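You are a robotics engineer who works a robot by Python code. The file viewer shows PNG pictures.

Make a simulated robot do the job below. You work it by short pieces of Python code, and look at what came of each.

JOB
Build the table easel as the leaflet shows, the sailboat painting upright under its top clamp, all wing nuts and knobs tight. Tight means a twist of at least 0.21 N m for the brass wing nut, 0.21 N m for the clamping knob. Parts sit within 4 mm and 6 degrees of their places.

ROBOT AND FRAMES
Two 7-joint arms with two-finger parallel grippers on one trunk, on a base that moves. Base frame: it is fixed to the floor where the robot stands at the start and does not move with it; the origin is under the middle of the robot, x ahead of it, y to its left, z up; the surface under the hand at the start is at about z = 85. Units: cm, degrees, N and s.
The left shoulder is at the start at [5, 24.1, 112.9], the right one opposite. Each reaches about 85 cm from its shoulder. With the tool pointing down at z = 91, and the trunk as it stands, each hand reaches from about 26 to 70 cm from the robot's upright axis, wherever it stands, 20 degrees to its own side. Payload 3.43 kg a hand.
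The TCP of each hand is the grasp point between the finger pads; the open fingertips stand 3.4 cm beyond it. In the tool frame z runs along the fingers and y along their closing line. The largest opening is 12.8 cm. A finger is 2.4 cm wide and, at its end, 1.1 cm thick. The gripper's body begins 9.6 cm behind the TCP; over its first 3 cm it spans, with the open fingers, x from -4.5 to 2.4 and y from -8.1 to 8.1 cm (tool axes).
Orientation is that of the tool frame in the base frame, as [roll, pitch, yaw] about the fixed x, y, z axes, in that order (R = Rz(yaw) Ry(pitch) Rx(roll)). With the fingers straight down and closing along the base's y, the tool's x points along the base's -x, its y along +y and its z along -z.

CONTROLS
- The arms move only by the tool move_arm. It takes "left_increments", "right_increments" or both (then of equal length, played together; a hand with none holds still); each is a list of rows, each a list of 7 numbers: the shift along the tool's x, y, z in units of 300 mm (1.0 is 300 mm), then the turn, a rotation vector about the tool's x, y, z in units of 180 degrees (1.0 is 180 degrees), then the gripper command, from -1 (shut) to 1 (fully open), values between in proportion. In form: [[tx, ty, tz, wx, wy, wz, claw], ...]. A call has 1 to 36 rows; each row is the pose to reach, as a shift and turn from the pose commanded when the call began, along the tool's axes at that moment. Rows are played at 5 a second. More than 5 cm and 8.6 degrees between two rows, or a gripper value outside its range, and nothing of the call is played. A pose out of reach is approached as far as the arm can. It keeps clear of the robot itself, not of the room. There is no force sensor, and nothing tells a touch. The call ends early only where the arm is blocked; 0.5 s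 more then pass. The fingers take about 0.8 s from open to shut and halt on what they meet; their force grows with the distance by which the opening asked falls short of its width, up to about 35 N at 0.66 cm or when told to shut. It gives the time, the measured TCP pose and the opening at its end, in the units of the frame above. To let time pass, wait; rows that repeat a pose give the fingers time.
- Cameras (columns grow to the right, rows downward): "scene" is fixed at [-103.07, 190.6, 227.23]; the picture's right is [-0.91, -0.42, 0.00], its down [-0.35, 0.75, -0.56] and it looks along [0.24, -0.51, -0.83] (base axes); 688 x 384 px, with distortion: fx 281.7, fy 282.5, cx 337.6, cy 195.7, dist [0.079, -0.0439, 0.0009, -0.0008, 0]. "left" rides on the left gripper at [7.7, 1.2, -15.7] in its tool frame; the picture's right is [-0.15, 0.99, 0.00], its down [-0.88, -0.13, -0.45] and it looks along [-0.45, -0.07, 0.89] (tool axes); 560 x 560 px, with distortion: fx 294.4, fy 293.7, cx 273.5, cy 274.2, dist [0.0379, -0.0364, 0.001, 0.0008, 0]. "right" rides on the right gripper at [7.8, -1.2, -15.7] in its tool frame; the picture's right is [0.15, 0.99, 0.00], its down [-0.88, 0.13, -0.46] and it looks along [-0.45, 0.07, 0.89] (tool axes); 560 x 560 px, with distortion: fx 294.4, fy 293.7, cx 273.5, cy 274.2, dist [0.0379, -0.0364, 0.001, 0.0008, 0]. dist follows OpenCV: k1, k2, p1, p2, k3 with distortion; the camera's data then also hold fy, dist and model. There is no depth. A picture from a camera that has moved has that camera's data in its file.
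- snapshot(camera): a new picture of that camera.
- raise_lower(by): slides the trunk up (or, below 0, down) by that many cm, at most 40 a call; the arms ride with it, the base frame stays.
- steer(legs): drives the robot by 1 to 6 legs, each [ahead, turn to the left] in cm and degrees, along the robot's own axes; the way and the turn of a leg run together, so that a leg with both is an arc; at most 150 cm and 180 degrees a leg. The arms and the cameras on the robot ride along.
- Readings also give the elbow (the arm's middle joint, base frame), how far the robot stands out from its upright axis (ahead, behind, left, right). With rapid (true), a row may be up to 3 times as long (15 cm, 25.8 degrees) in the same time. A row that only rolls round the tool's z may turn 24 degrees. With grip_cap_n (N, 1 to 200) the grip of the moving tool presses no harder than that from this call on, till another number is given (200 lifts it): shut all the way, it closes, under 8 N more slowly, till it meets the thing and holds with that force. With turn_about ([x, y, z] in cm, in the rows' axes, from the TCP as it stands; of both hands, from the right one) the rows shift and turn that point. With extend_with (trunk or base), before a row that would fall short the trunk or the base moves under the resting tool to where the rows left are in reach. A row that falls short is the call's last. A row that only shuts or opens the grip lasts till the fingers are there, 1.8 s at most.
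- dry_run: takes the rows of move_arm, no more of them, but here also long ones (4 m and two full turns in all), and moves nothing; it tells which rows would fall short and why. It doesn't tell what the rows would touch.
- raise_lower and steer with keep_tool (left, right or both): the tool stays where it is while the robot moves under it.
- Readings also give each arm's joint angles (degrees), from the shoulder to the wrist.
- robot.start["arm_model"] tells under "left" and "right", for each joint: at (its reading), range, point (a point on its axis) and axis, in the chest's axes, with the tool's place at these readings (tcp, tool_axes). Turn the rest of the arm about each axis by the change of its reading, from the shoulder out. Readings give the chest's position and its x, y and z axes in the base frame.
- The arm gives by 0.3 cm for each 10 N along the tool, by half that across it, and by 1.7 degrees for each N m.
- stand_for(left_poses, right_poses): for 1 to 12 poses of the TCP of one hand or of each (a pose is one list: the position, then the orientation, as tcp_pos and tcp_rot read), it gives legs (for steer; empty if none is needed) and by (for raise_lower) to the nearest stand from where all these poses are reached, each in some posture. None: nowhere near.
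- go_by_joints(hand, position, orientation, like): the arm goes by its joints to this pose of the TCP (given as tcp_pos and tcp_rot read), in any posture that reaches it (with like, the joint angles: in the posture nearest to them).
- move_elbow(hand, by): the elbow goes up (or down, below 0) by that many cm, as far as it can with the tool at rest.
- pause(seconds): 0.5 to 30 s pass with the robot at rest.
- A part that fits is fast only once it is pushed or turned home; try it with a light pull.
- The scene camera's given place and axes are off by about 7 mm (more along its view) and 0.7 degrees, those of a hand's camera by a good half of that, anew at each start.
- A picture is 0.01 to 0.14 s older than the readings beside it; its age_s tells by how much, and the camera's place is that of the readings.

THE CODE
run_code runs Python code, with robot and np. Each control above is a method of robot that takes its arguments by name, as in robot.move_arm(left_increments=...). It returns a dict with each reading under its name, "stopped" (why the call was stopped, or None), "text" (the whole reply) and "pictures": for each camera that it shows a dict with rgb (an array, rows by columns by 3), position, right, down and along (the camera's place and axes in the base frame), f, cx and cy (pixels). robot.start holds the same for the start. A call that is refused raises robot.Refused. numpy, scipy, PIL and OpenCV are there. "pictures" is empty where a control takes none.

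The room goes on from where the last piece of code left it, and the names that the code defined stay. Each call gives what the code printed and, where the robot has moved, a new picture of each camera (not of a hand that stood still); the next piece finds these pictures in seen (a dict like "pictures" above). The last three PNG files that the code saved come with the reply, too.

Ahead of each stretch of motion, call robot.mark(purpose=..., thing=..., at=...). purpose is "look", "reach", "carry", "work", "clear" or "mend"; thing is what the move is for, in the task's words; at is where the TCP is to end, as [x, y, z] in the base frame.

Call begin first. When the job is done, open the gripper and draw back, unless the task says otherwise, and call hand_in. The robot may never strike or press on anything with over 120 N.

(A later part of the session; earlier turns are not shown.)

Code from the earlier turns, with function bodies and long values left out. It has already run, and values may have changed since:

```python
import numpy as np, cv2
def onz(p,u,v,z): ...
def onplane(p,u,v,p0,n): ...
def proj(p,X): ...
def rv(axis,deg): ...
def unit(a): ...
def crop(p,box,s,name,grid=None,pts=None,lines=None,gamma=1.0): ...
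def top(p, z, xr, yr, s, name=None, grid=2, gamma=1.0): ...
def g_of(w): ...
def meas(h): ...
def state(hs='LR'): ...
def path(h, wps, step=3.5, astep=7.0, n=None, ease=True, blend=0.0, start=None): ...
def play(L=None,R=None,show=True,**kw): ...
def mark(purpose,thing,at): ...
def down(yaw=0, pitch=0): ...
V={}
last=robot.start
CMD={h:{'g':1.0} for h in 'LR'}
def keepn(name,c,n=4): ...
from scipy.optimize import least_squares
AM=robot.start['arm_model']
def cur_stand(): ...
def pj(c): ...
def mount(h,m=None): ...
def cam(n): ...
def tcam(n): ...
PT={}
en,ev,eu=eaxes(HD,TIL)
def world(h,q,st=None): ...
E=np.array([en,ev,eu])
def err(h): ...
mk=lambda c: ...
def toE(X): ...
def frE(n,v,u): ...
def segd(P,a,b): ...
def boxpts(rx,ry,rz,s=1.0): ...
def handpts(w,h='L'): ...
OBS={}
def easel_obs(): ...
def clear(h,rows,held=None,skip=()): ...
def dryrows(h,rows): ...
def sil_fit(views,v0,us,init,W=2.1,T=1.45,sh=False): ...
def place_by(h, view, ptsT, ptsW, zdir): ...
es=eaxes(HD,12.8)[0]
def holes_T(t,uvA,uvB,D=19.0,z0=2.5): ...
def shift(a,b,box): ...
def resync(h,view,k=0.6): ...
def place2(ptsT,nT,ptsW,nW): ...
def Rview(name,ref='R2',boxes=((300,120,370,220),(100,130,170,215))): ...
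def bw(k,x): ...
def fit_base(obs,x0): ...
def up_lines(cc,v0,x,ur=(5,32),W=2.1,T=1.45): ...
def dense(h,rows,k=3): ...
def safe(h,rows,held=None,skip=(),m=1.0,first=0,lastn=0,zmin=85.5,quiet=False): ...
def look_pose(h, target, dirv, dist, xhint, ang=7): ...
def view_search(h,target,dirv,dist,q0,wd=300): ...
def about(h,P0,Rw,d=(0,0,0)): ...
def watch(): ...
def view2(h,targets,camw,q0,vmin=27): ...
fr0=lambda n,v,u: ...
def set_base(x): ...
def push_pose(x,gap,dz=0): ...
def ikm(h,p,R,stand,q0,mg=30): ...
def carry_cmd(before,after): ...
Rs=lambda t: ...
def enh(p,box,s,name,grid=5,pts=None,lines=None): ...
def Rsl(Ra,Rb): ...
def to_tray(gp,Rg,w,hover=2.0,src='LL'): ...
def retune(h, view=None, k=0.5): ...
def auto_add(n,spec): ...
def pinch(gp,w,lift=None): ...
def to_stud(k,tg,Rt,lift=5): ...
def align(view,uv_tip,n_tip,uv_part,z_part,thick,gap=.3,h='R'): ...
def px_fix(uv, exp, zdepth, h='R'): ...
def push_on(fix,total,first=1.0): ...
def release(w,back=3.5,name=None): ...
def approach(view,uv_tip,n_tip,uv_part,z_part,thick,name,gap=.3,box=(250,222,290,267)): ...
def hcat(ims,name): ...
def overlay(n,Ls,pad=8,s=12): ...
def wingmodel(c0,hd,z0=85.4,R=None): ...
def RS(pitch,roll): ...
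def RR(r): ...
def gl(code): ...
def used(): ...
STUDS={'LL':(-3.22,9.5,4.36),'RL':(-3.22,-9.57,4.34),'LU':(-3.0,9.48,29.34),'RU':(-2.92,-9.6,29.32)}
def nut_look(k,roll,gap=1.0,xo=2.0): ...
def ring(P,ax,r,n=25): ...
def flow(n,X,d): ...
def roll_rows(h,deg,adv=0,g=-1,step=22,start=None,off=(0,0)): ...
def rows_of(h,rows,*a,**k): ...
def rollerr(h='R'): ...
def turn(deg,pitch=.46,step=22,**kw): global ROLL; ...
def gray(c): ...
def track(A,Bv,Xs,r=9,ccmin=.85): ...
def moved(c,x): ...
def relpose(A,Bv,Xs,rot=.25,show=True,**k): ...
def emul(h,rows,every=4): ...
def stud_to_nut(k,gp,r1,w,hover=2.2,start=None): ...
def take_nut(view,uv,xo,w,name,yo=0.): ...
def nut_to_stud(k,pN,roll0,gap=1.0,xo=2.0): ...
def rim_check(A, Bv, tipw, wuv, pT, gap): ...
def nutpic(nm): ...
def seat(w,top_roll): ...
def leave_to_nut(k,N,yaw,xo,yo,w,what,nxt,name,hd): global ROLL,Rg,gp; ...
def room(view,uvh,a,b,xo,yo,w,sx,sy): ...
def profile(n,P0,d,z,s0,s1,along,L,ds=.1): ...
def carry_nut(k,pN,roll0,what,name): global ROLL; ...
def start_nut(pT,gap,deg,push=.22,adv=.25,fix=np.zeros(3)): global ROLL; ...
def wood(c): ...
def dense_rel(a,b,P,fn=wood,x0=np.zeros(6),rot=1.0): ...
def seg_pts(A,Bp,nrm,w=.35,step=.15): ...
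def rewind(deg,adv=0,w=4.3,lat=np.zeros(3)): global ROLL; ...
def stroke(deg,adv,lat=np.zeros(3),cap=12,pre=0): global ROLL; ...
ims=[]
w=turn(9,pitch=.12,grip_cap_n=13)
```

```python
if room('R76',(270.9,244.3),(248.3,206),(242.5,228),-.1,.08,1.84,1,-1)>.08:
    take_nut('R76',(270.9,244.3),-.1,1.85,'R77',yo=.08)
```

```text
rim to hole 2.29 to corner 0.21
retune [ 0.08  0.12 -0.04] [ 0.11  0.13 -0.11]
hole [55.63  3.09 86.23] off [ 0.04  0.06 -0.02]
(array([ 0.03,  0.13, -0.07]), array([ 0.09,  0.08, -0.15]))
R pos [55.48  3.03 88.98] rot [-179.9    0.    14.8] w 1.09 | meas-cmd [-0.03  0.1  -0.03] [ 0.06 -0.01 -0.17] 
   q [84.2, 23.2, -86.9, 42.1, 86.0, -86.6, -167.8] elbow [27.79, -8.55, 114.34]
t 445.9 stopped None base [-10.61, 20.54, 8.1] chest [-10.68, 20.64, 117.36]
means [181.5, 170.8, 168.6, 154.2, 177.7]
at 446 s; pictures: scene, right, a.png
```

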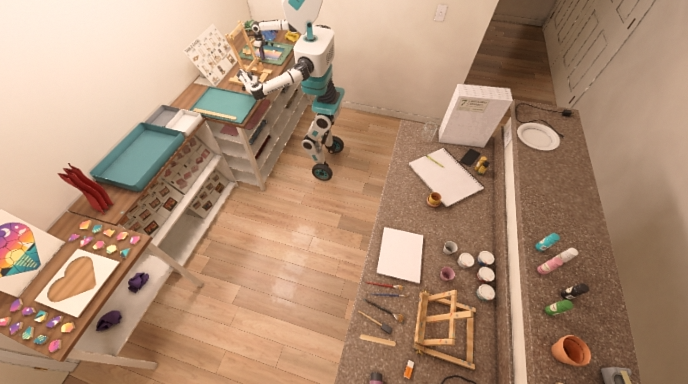

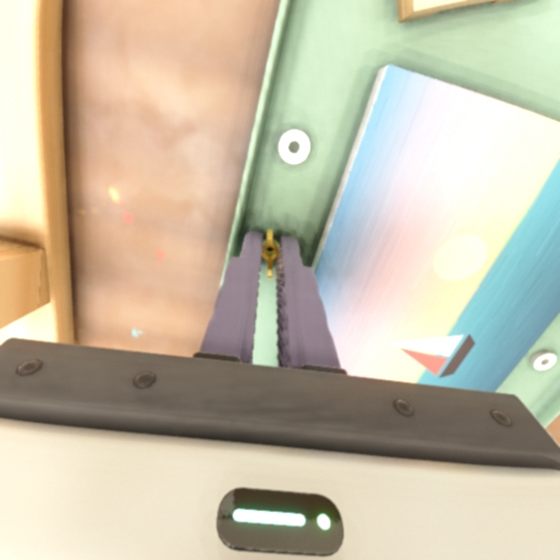

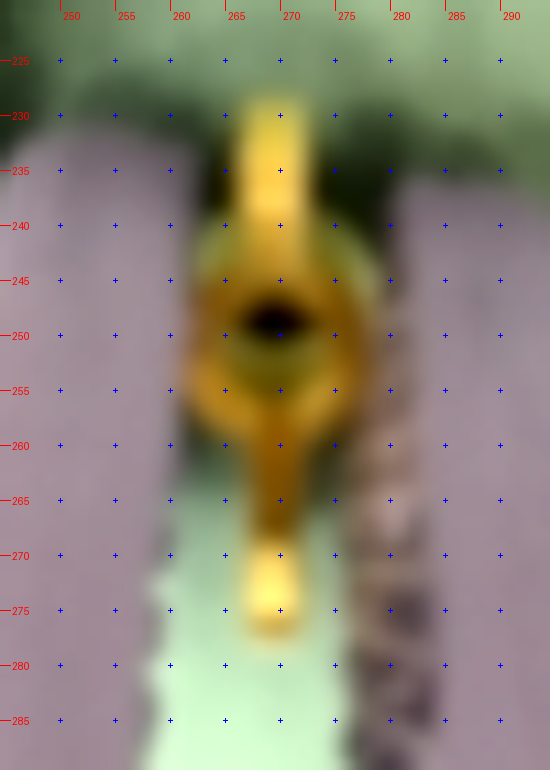

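```python
obs=[('R70',(271.9,253.5)),('R71',(268.2,253.9)),('R72',(268,252.8)),('R73',(268.7,253.0)),('R74',(269.6,254.5)),('R75',(269.6,253.8))]
def trif(obs,x0):
    f=lambda X:np.concatenate([proj(cam(n),[X])[0]-uv for n,uv in obs]); s=least_squares(f,x0); print('res',s.fun.round(1)); return s.x
X=trif(obs,frE(*STUDS['LU'])); print('LU',toE(X))
c=cam('R71'); crop(V['R71'],(390,110,560,250),7,'a.png',grid=10,pts=proj(c,[frE(-5.4,0,29.3),frE(*STUDS['RU']),frE(-1.85,-9.6,29.3),frE(-1.4,0,29.3)]))
c=cam('R75'); crop(V['R75'],(40,270,210,360),7,'b.png',grid=10,pts=proj(c,[frE(-5.4,0,29.3),frE(*STUDS['RU']),frE(-1.85,-9.6,29.3),frE(-1.4,0,29.3)]))
```

```text
res [-0.4 -1.2  0.5 -0.8 -0.6  0.5 -0.4 -0.7  0.3  0.5 -0.7  1.6]
LU [-2.88  9.31 29.41]
at 446 s; pictures: a.png, b.png
```

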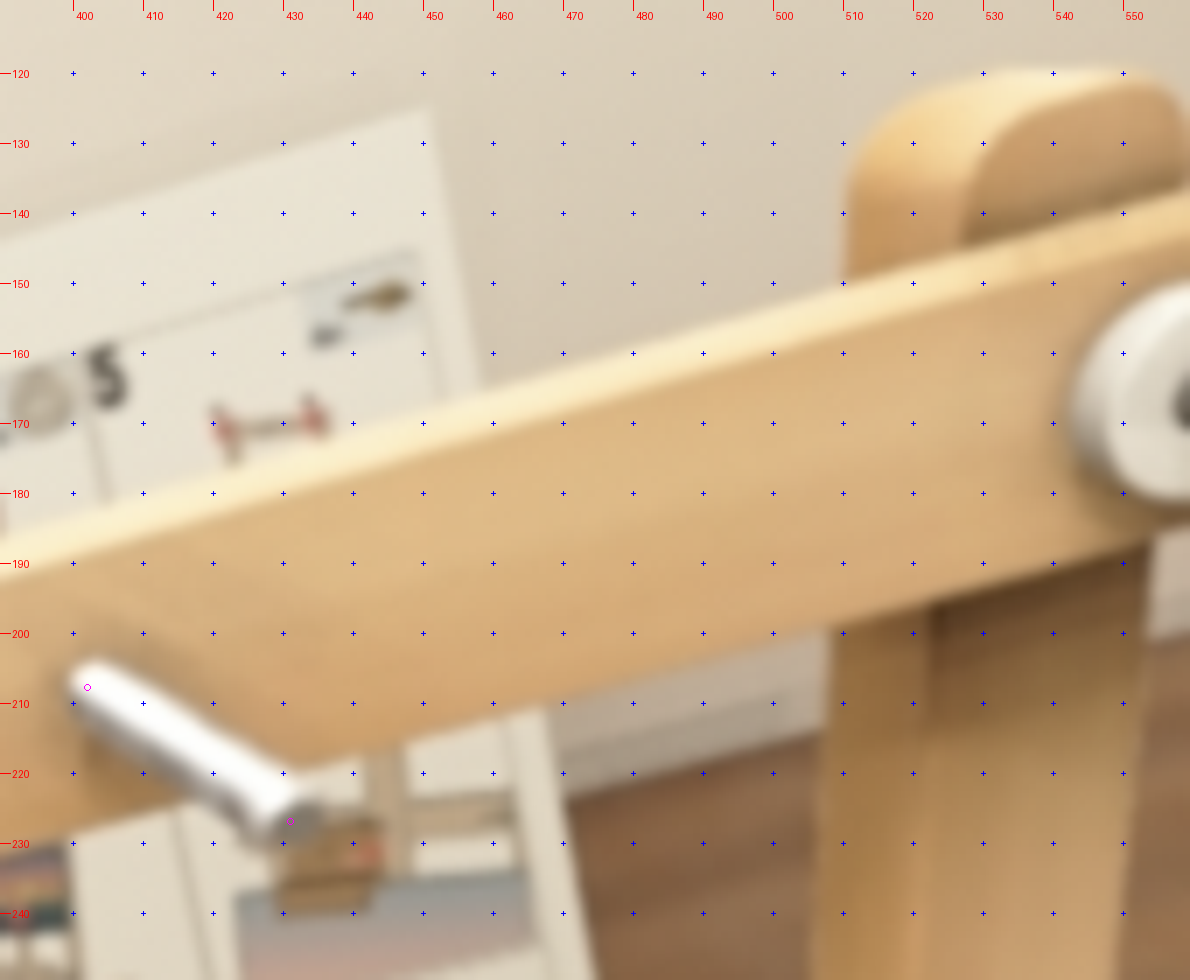

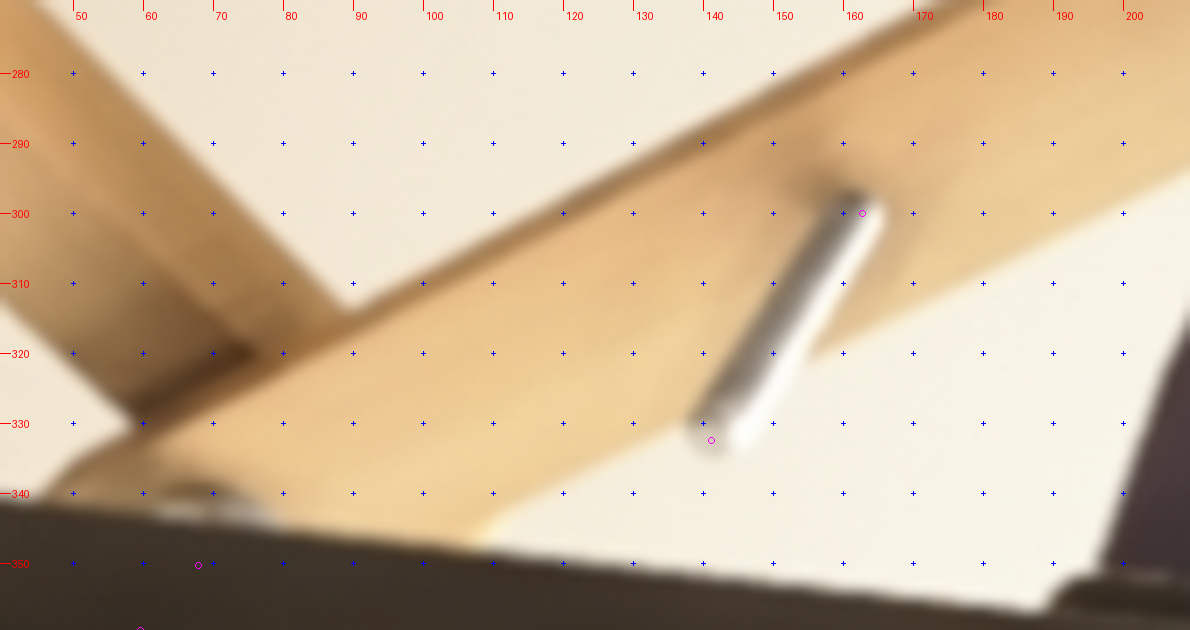

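```python
STUDS['RU']=(-2.88,-9.66,29.34); STUDS['LU']=(-2.88,9.33,29.4)
pN=onz(tcam('R77'),269.5,251.3,2.76)+[0,0,.83]; print(pN)
carry_nut('RU',pN,-222,'fourth wing nut to the upper right stud','R78')
```

```text
[0.18 0.01 3.59]
clearance 5.7 at upR row 2 of 16, lowest 90.8 OK
clearance 1.4 at stuR row 15 of 16, lowest 90.8 OK
(array([ 0.01, -0.  ,  0.08]), array([ 0.05, -0.18, -0.15])) 1.09 [103.9, 39.9, -87.1, 122.4, 28.7, -83.6, -137.8]
means [192.7, 188.0, 199.4, 194.9, 184.2]
[[272.53 214.6 ]]
at 450 s; pictures: scene, right, a.png
```

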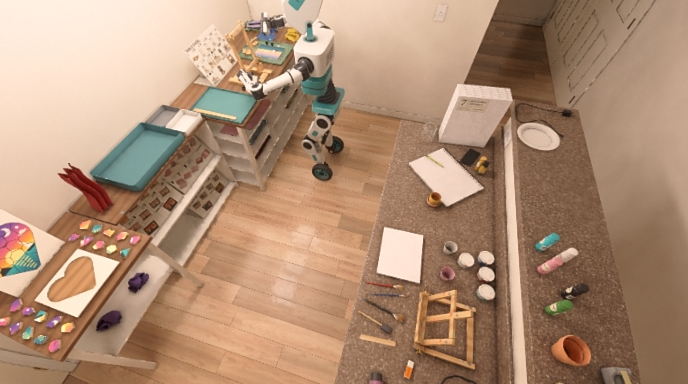

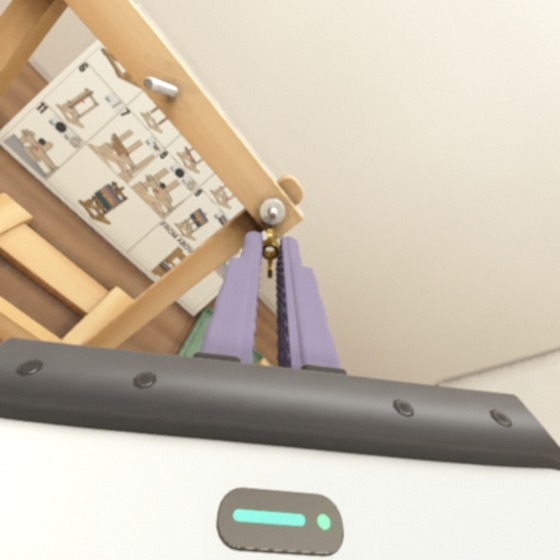

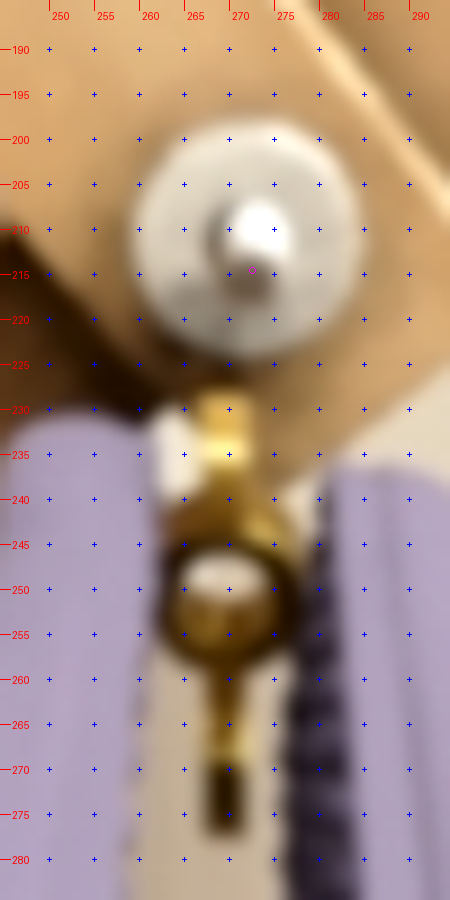

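```python
c=cam('R78'); tipw=onplane(c,272.4,215.7,frE(-2.9,0,0),en)
pT,ex=approach('R78',(272.4,215.7),-2.9,(269.5,251.4),2.76,.83,'R79',gap=.35,box=(250,220,290,265))
rim_check('R78','R79',tipw,(272.0,211.6),pT,.35)
```

```text
tip [-2.9  -9.71 29.29] part [0.17 0.01 3.59] move [0.6  1.35 1.35] | expect tip at [269.68 244.87]
(array([-0.01,  0.05, -0.03]), array([ 0.03, -0.05,  0.1 ]))
means [211.5, 193.0, 179.6, 197.4, 194.1]
at 450 s; pictures: scene, right, a.png
```

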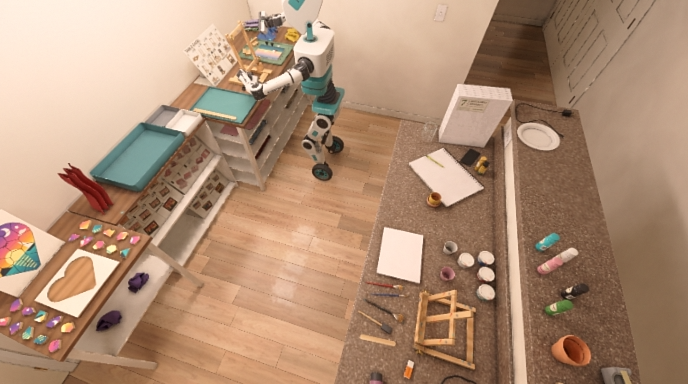

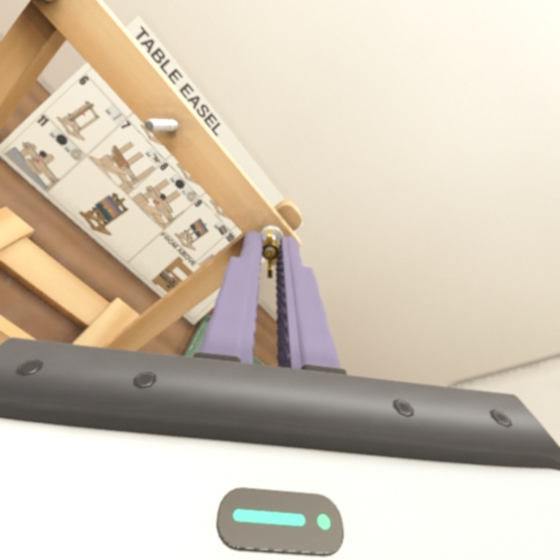

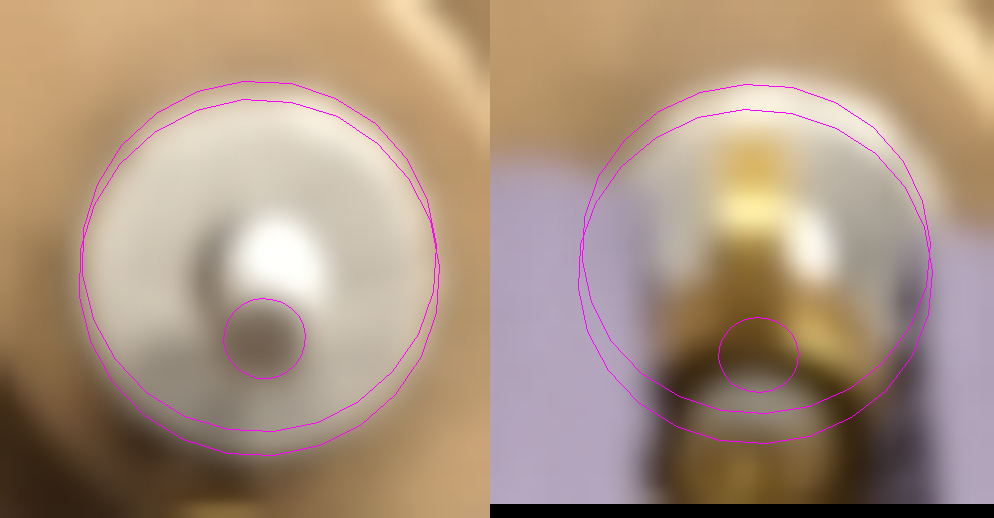

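```python
mark('work','fourth wing nut: screw it onto the upper right stud',CMD['R']['p']+es*1.4)
fx=px_fix(ex+[.9,-1.0],ex,3.9); print(E@fx)
start_nut(pT,.35,360,push=.24,adv=.22,fix=fx)
keepn('R80','right',5); V['R80']['loaded']=True
enh(V['R80'],(252,222,288,280),14,'a.png'); print('left',meas('L')[0]-CMD['L']['p'])
```

```text
[0.   0.02 0.1 ]
turned to 138 w 1.08 [48.0, -13.1, -16.8, 117.2, -18.7, -91.3, 146.2] [0.07 0.04 0.07] None
means [184.1, 192.8, 202.9, 197.4, 204.8]
left [ 0.1  -0.14  0.51]
at 455 s; pictures: scene, right, a.png
```

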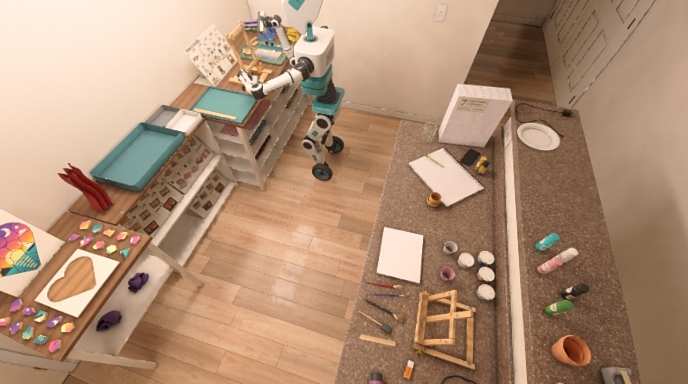

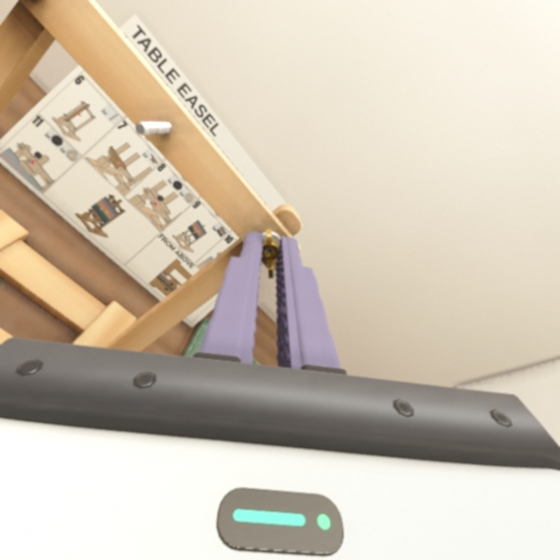

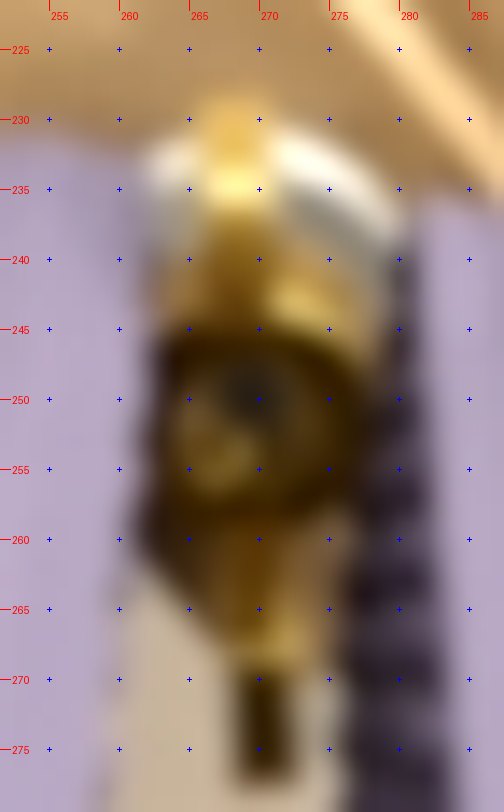

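```python
rewind(364,-.05,lat=CMD['R']['R']@np.array([pT[0],pT[1],0]))
hcat([nutpic('R81')],'a.png')
```

```text
rewound to -226 q [126.0, 33.3, -110.6, 117.4, 36.7, -73.0, -127.4] [-0.02  0.09 -0.  ] None
means [194.8, 189.4, 194.8, 192.0, 197.8, 193.7]
at 461 s; pictures: scene, right, t.png, a.png
```

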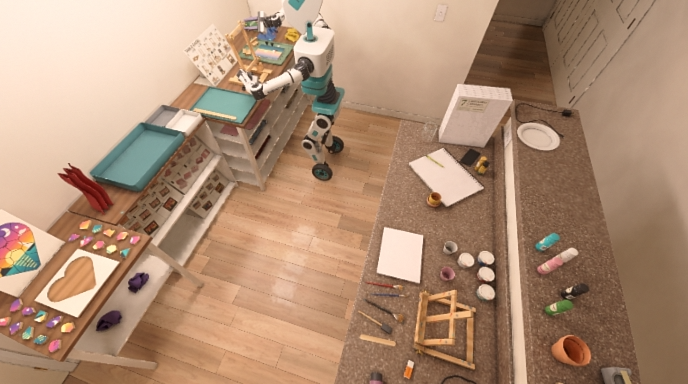

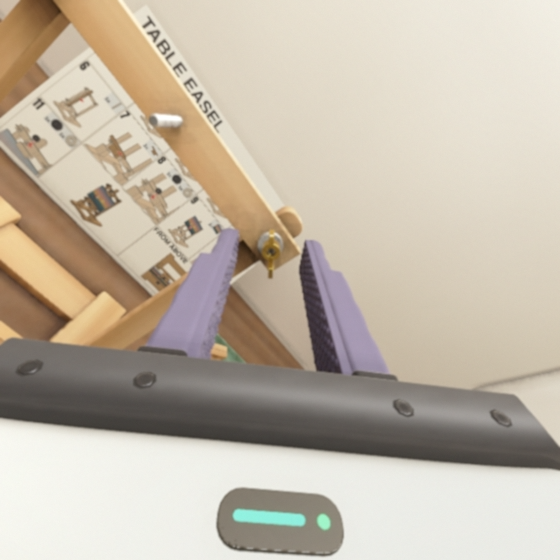

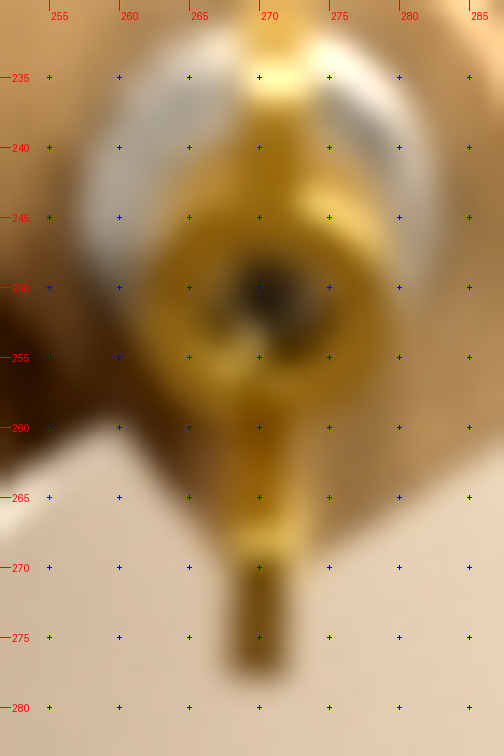

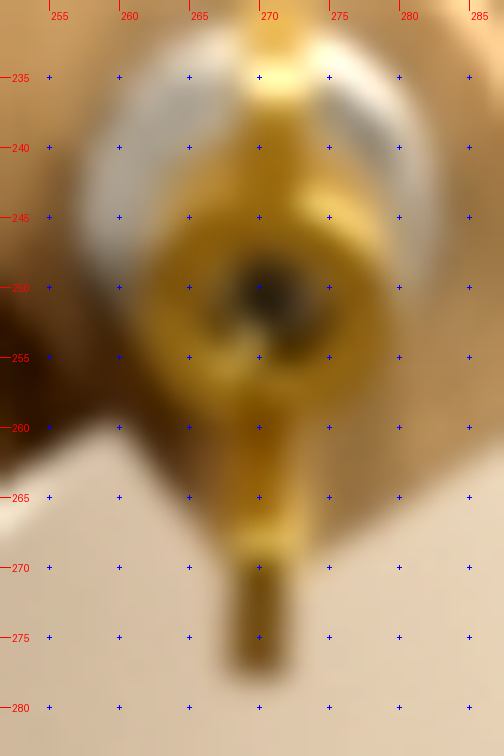

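```python
ims=[]
for i,nm in enumerate(['R82','R83']):
    w=stroke(364,.12,lat=CMD['R']['R']@np.array([.09,.05,.04]) if i==0 else np.zeros(3))
    if w>1.23: break
    rewind(364); ims.append(nutpic(nm))
if ims: hcat(ims,'a.png')
```

```text
turned to 138 w 1.11 j7 147.3 [-0.05  0.06  0.06] rollerr 0.40 None
rewound to -226 q [126.3, 33.1, -110.9, 116.8, 36.8, -72.5, -127.5] [0.07 0.01 0.  ] None
means [198.3, 190.5, 205.5, 184.0, 190.1, 197.8]
turned to 138 w 1.12 j7 147.4 [-0.01  0.01  0.04] rollerr 0.12 None
rewound to -226 q [126.5, 32.9, -111.1, 116.7, 37.2, -72.3, -127.3] [-0.04  0.11 -0.09] None
means [200.2, 185.6, 201.0, 187.5, 198.2, 180.4]
at 486 s; pictures: scene, t.png, a.png
```

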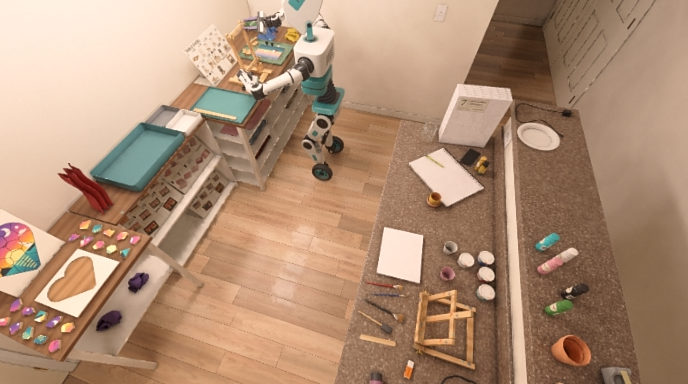

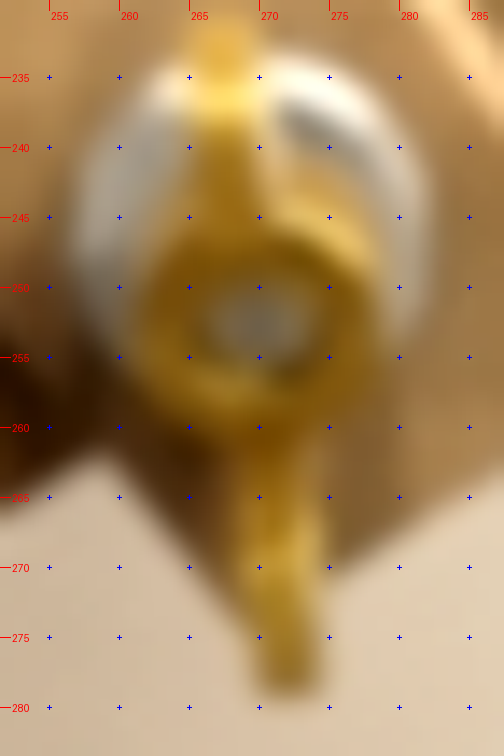

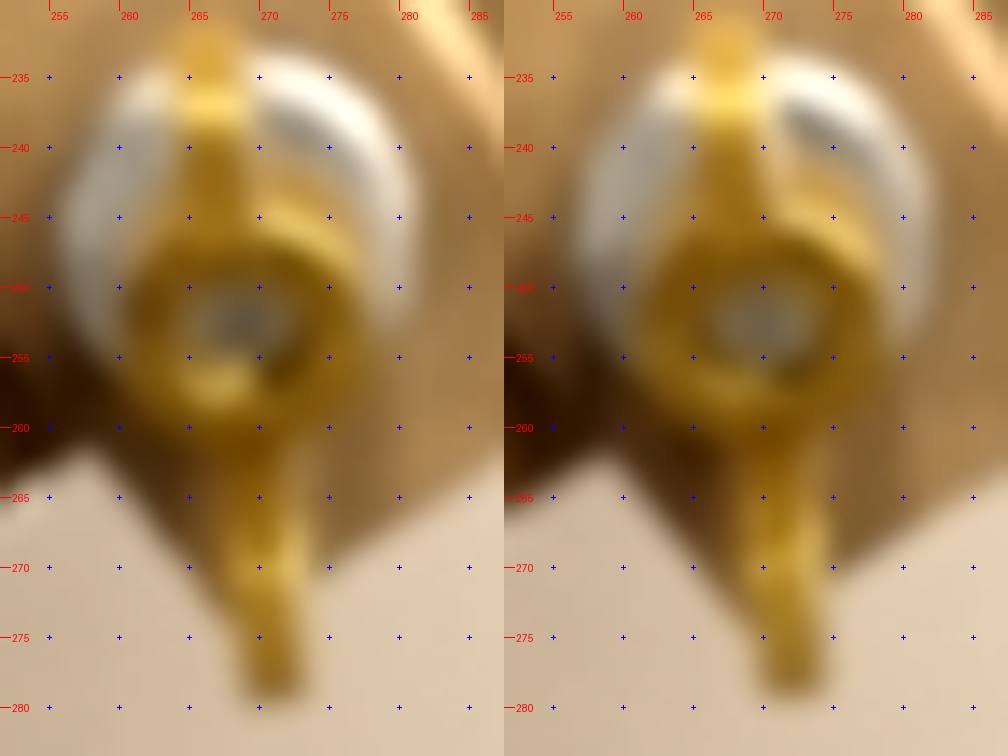

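```python
w=stroke(364,.12)
if w<1.23: rewind(364); hcat([nutpic('R84')],'a.png')
```

```text
turned to 138 w 1.08 j7 148.7 [-0.17  0.07 -0.  ] rollerr 0.17 None
rewound to -226 q [127.3, 32.7, -111.3, 116.0, 37.9, -71.6, -127.6] [-0.06  0.07  0.02] None
means [192.9, 196.0, 184.0, 200.6, 201.6, 195.4]
at 498 s; pictures: scene, t.png, a.png
```

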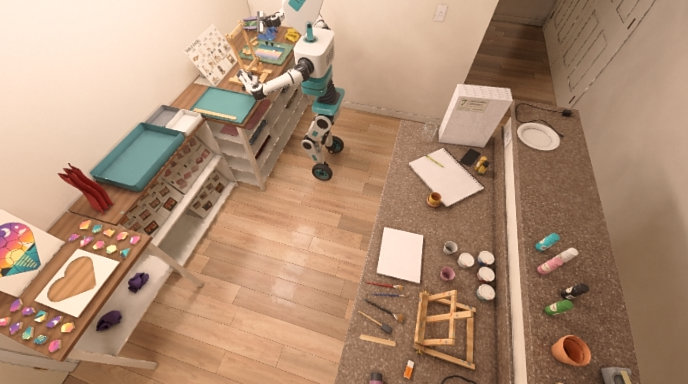

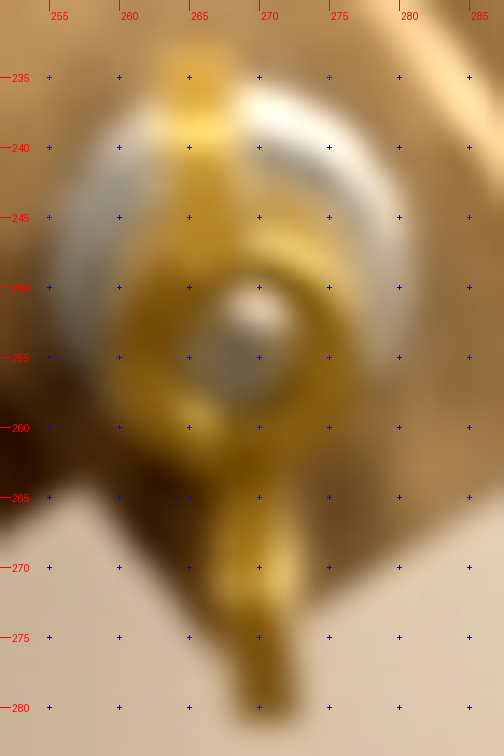

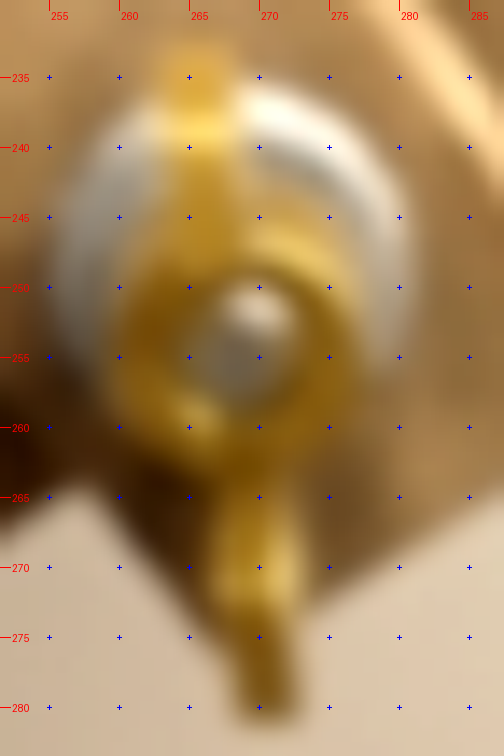

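```python
w=stroke(140,.02,cap=10,lat=CMD['R']['R']@np.array([-.04,-.03,0]))
w=seat(w,150)
keepn('R85','right',5); V['R85']['loaded']=True
enh(V['R85'],(250,225,290,285),12,'a.png')
```

```text
turned to -86 w 1.13 j7 -11.5 [-0.07  0.14 -0.05] rollerr -0.07 None
roll -40 w 1.13 rollerr 0.04 j7 25 err [-0.07  0.05 -0.  ] None
roll 6 w 1.13 rollerr -0.13 j7 60 err [-0.08  0.03 -0.04] None
roll 52 w 1.16 rollerr -0.58 j7 92 err [-0.01 -0.08  0.08] None
roll 72 w 1.41 rollerr -0.81 j7 105 err [-0.03  0.04 -0.06] None
means [178.2, 181.9, 179.1, 166.2, 185.5]
at 507 s; pictures: scene, right, a.png
```

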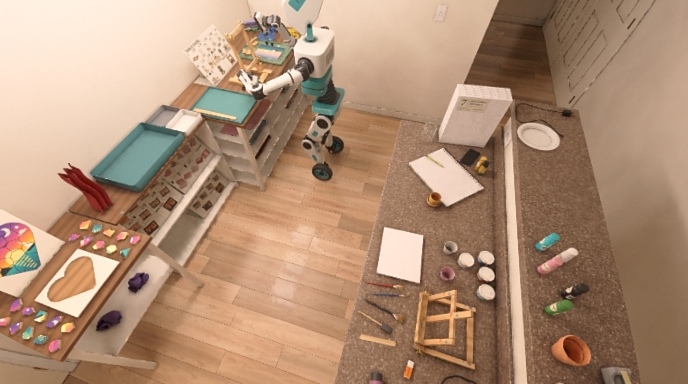

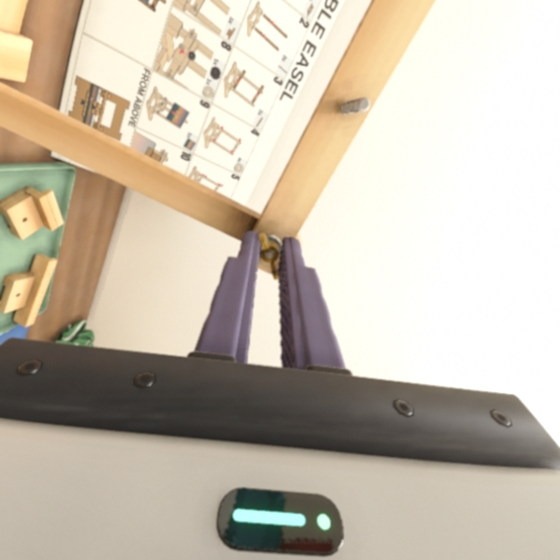

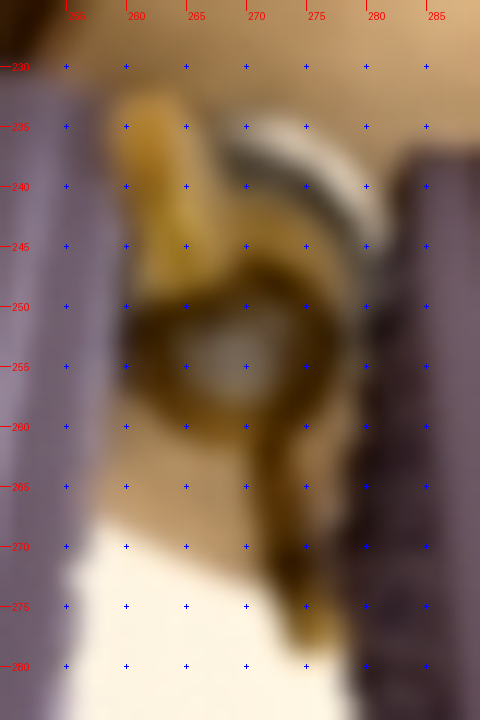

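```python
w=turn(4,pitch=.12,grip_cap_n=13)
OBS['nRU']=(frE(-3.4,-9.7,29.35),frE(-2.8,-9.7,29.35),1.7)
print(AM['right']['range']); print({k:v for k,v in last.items() if k not in('text','pictures')})
print(cur_stand())
```

```text
roll 76 w 1.57 rollerr -1.04 j7 108 err [-0.07  0.02 -0.09] None
[[-66.0, 170.0], [-23.0, 147.0], [-147.0, 147.0], [2.0, 144.0], [-164.0, 164.0], [-115.0, 115.0], [-172.0, 172.0]]
{'stopped': None, 'clock': 507.6, 'left_tcp_pos': [37.94, 36.7, 90.58], 'left_tcp_rot': [179.7, 45.7, 98.8], 'left_gripper_width': 0.0, 'left_joint angles': [76.9, 46.5, -88.8, 89.6, 120.4, -53.0, -61.6], 'left_elbow': [10.04, 69.17, 111.8], 'right_tcp_pos': [49.94, 17.87, 122.0], 'right_tcp_rot': [103.3, 14.7, 102.1], 'right_gripper_width': 1.57, 'right_joint angles': [58.8, 8.7, -32.1, 116.1, -2.2, -95.6, 107.6], 'right_elbow': [24.95, -2.39, 102.54], "right joints allow a turn about the tool's z of": [70.0, -360.0], 'trunk travel left (down, up)': [-34.0, 6.1], 'robot x, y, heading': [-10.61, 20.54, 8.1], 'stands out': [63.4, 28.0, 51.5, 34.0], 'chest position': [-10.78, 20.5, 116.86], 'chest axes': [[0.9902, 0.1396, 0.0008], [-0.1396, 0.9902, 0.0001], [-0.0008, -0.0002, 1.0]]}
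(-10.78, 20.5, 8.1, 116.86)
at 508 s; pictures: scene, right
```

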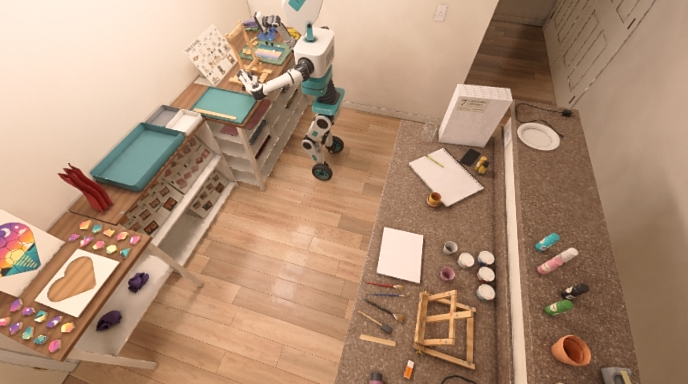

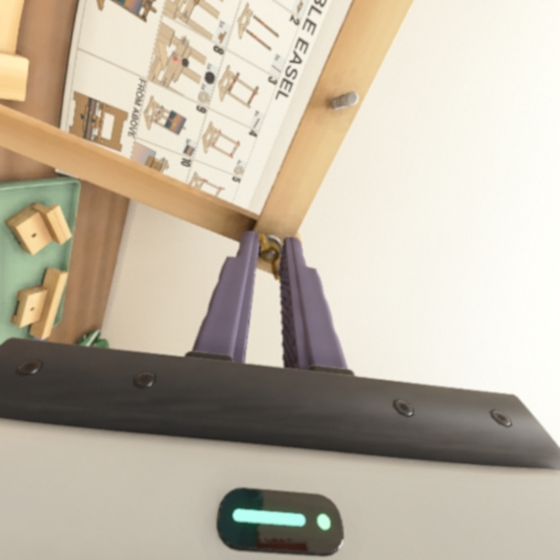

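```python
def shoulder(st,h='R'):
    x,y,hd,z=st; return np.array([x,y,z])+rv([0,0,1],hd)@np.array([5,-24.1 if h=='R' else 24.1,0])
q=np.array(last['right_joint angles']); p,R,pts=world('R',q); print(pts.round(1),shoulder(cur_stand()),np.linalg.norm(pts[3]-pts[1]),np.linalg.norm(pts[5]-pts[3]),np.linalg.norm(p-pts[5]))
LW=np.linalg.norm(p-pts[5])
pl=frE(-5.7,0,4.33)-es*3.5; pu=frE(-5.4,0,29.3)-es*3.5
q0=np.array([70,25,-90,120,-10,-95,0.]); qd=np.array([86,30,-88,60,88,-86,0.])
for st in [(-10.6,20.5,8,117),(-3,21.6,8,117),(-3,21.6,8,123),(2,22.3,8,117),(2,22.3,8,123),(-3,10,8,117),(0,10,8,120),(-3,10,20,120),(-3,5,25,120),(-3,0,30,120),(0,5,20,120),(-5,15,20,120),(-5,20,25,120),(3,0,15,120),(0,-5,30,120)]:
    s=shoulder(st); dd=[np.hypot(*(np.array(X)-s[:2])) for X in [(61.6,-20.6),(66.7,-20),(62.1,4.2),(72.5,.2),(75.3,-14.2)]]
    a=ikm('R',pl,RS(77.2,-90),st,q0); b=ikm('R',pu,RS(77.2,-90),st,q0)
    w_=world('R',a[0],st)[2]
    print(st,'K1,K2,W5,cl,le',np.round(dd),'low',a[0].round(0),a[1:], 'wrist-axis %.0f'%np.hypot(*(w_[5][:2]-st[:2])),'up',b[1:])
```

```text
[[ -3.3   3.7 116.9]
 [ -2.4  -2.7 116.9]
 [  5.5  -3.  112.1]
 [ 25.   -2.4 102.4]
 [ 27.    3.3 110.1]
 [ 27.2  14.4 127.2]
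 [ 32.5  15.2 126. ]] [ -2.43  -2.66 116.86] 31.06214115704552 30.070460705034293 23.599999918008614
(-10.6, 20.5, 8, 117) K1,K2,W5,cl,le [66. 71. 65. 75. 78.] low [ 41.  15. -73. 119. -30. -92. -21.] (23, 0.0) wrist-axis 28 up (19, 0.0)
(-3, 21.6, 8, 117) K1,K2,W5,cl,le [59. 64. 57. 67. 71.] low [ 18.   9. -68. 129. -49. -90. -36.] (15, 0.0) wrist-axis 20 up (20, 0.0)
(-3, 21.6, 8, 123) K1,K2,W5,cl,le [59. 64. 57. 67. 71.] low [ 21.  15. -75. 122. -50. -88. -21.] (22, 0.0) wrist-axis 20 up (17, 0.0)
(2, 22.3, 8, 117) K1,K2,W5,cl,le [55. 60. 52. 62. 66.] low [  5.   6. -69. 133. -61. -86. -42.] (11, 0.0) wrist-axis 15 up (14, 0.0)
(2, 22.3, 8, 123) K1,K2,W5,cl,le [55. 60. 52. 62. 66.] low [  8.  14. -75. 126. -61. -86. -26.] (18, 0.0) wrist-axis 15 up (10, 0.0)
(-3, 10, 8, 117) K1,K2,W5,cl,le [57. 62. 59. 69. 70.] low [ 30.  -8. -76. 106. -47. -95. -27.] (15, 0.0) wrist-axis 24 up (18, 0.0)
(0, 10, 8, 120) K1,K2,W5,cl,le [54. 59. 57. 66. 67.] low [ 24.  -8. -79. 105. -53. -94. -25.] (15, 0.0) wrist-axis 21 up (14, 0.0)
(-3, 10, 20, 120) K1,K2,W5,cl,le [53. 57. 54. 64. 65.] low [ 18.  -2. -66. 111. -59. -92. -29.] (21, 0.0) wrist-axis 24 up (5, 0.0)
(-3, 5, 25, 120) K1,K2,W5,cl,le [50. 55. 54. 63. 64.] low [ 22.  -6. -65. 103. -59. -95. -26.] (17, 0.0) wrist-axis 27 up (5, 0.0)
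(-3, 0, 30, 120) K1,K2,W5,cl,le [48. 53. 54. 62. 62.] low [ 27.  -9. -64.  95. -58. -98. -22.] (14, 0.0) wrist-axis 30 up (5, 0.0)
(0, 5, 20, 120) K1,K2,W5,cl,le [49. 54. 53. 62. 62.] low [ 22. -10. -72. 101. -59. -97. -25.] (13, 0.0) wrist-axis 25 up (1, 0.01)
(-5, 15, 20, 120) K1,K2,W5,cl,le [56. 60. 55. 65. 68.] low [ 12.   5. -60. 120. -58. -87. -32.] (24, 0.0) wrist-axis 23 up (23, 0.0)
(-5, 20, 25, 120) K1,K2,W5,cl,le [56. 60. 53. 63. 67.] low [  4.  15. -54. 132. -59. -87. -33.] (12, 0.0) wrist-axis 22 up (10, 0.0)
(3, 0, 15, 120) K1,K2,W5,cl,le [48. 53. 55. 63. 62.] low [  30.  -21.  -82.   86.  -52. -101.  -17.] (2, 0.0) wrist-axis 27 up (2, 0.0)
(0, -5, 30, 120) K1,K2,W5,cl,le [45. 50. 53. 61. 60.] low [  34.  -17.  -71.   82.  -52. -103.  -15.] (6, 0.0) wrist-axis 32 up (1, 0.01)
at 508 s; pictures: none, as the robot has not moved
```

```python
mn,mf=PT['mn'].copy(),PT['mf'].copy(); md=unit(mf-mn); mh=np.degrees(np.arctan2(md[1],md[0])); print(mh,np.linalg.norm(mf-mn))
RM=down(mh,17); G=mn+md*8.5; gpM=G-RM[:,2]*3.4; gpM[2]=89.1; print(gpM)
Rs_=Rsl(CMD['L']['R'],RM); gM=g_of(3.7); pL=CMD['L']['p'].copy()
rowsL=path('L',[(pL+[0,1.5,4],None,-1),([42,58,99],Rs_(.5),gM),(gpM+[0,-1,7],RM,gM),(gpM+[0,0,2.5],RM,gM)],blend=.8,astep=8)
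p1,R1=CMD['R']['p'].copy(),CMD['R']['R'].copy(); g1=g_of(2.6)
pW=frE(-14.5,-9.0,5.2); RW=RS(77.2,82)
rowsR=path('R',[(p1-es*4,R1,g1),(frE(-13.5,-9.5,22),RS(77.2,78),g1),(pW,RW,g1)],blend=.8,astep=8,n=len(rowsL),start=(p1,R1,g1))
print(len(rowsL),safe('L',rowsL,first=2),safe('R',rowsR,first=3)); emul('L',rowsL+[(gpM,RM,gM)]); q=emul('R',rowsR)
mp,mR=mount('R'); cp=pW+RW@mp; print('cam',toE(cp),pj((frE(-6,0,4.33)-cp)@(RW@mR)))
```

```text
9.552246317488715 25.000559377734927
[46.08 76.83 89.1 ]
clearance 3.2 at railL row 2 of 17, lowest 88.0 OK
clearance 1.6 at nRU row 3 of 17, lowest 94.2 OK
17 True True
[37.9 37.4 91.6] [ 78.  47. -89.  89. 121. -55. -61.] 0.0 elbow [ 10.  69. 112.]
[39.9 48.1 96.5] [ 88.  57. -90.  91. 116. -59. -40.] 0.0 elbow [  6.  72. 116.]
[42.5 60.1 98.6] [ 96.  60. -94.  83. 107. -65. -18.] 0.0 elbow [  4.  73. 118.]
[45.  71.3 96.8] [  98.   54. -100.   64.   98.  -69.   -0.] 0.0 elbow [  7.  71. 119.]
[46.1 76.8 91.6] [  92.   47. -102.   48.   98.  -67.    1.] 0.0 elbow [ 10.  69. 117.]
[46.1 76.8 89.1] [  89.   47. -102.   47.   98.  -64.    1.] 0.0 elbow [ 10.  69. 116.]
[ 49.1  17.7 122.3] [ 59.   8. -32. 118.  -2. -97. 108.] 0.0 elbow [ 25.  -2. 102.]
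[ 43.4  16.9 119.5] [  53.    9.  -35.  131.   -6. -105.  111.] 0.0 elbow [ 23.  -3. 100.]
[ 39.9  16.5 113. ] [  41.   14.  -42.  139.  -14. -102.  117.] 0.0 elbow [19. -6. 95.]
[ 37.9  16.4 105.8] [ 28.  20. -49. 141. -25. -92. 126.] 0.0 elbow [ 14. -10.  91.]
[ 36.4  16.3 100.2] [ 19.  25. -54. 139. -34. -85. 135.] 0.0 elbow [  9. -13.  90.]
cam [-29.78  -1.56   3.48] [295.86 104.32]
at 508 s; pictures: scene
```

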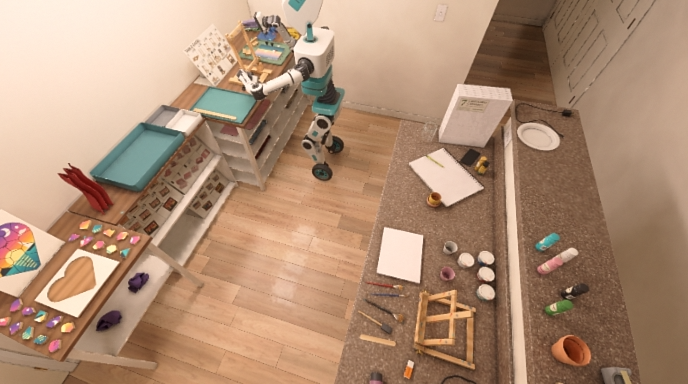

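```python
pW=frE(-13,-9.0,5.2)
rowsR=path('R',[(p1-es*4,R1,g1),(frE(-12.3,-9.5,22),RS(77.2,78),g1),(pW,RW,g1)],blend=.8,astep=8,n=len(rowsL),start=(p1,R1,g1))
assert safe('R',rowsR,first=3)
mark('clear','fourth wing nut',p1-es*4); play(R=[(p1,R1,g1)],show=False,grip_cap_n=200)
mark('reach','mast',gpM); play(L=rowsL,R=rowsR,show=False); ROLL=82; state()
keepn('L32','left',5); keepn('R86','right',5)
c=cam('L32'); crop(V['L32'],(200,40,360,360),3,'t1.png',grid=20,pts=proj(c,[mn,G,mf])); top(c,86.37,(30,56),(71,82),30,'t2.png',grid=2); hcat(['t1.png','t2.png'],'a.png')
c=cam('R86'); crop(V['R86'],(240,60,340,280),4,'b.png',grid=10,pts=proj(c,[frE(-5.7,0,4.33),frE(-1.7,0,4.36),frE(*STUDS['RL'])]))
```

```text
clearance 1.3 at nRU row 3 of 17, lowest 93.9 OK
L pos [45.98 76.73 91.42] rot [ 180.    16.9 -170.5] w 3.71 | meas-cmd [-0.1  -0.1  -0.18] [-0.02  0.1  -0.05] 
   q [91.4, 48.1, -100.2, 49.0, 96.2, -66.8, 2.1] elbow [9.56, 69.69, 117.22]
R pos [38.04 16.75 99.9 ] rot [102.9   8.2 100.4] w 2.56 | meas-cmd [ 0.18  0.17 -0.03] [-0.39 -0.09 -0.27] 
   q [18.7, 23.5, -52.4, 136.1, -33.2, -82.1, 134.3] elbow [9.07, -11.72, 89.78]
t 512.7 stopped None base [-10.61, 20.54, 8.1] chest [-10.57, 20.68, 117.03]
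means [171.1, 173.1, 168.5, 153.4, 163.5]
means [161.4, 163.7, 165.1, 178.1, 167.9]
at 513 s; pictures: scene, right, left, t2.png, a.png, b.png
```

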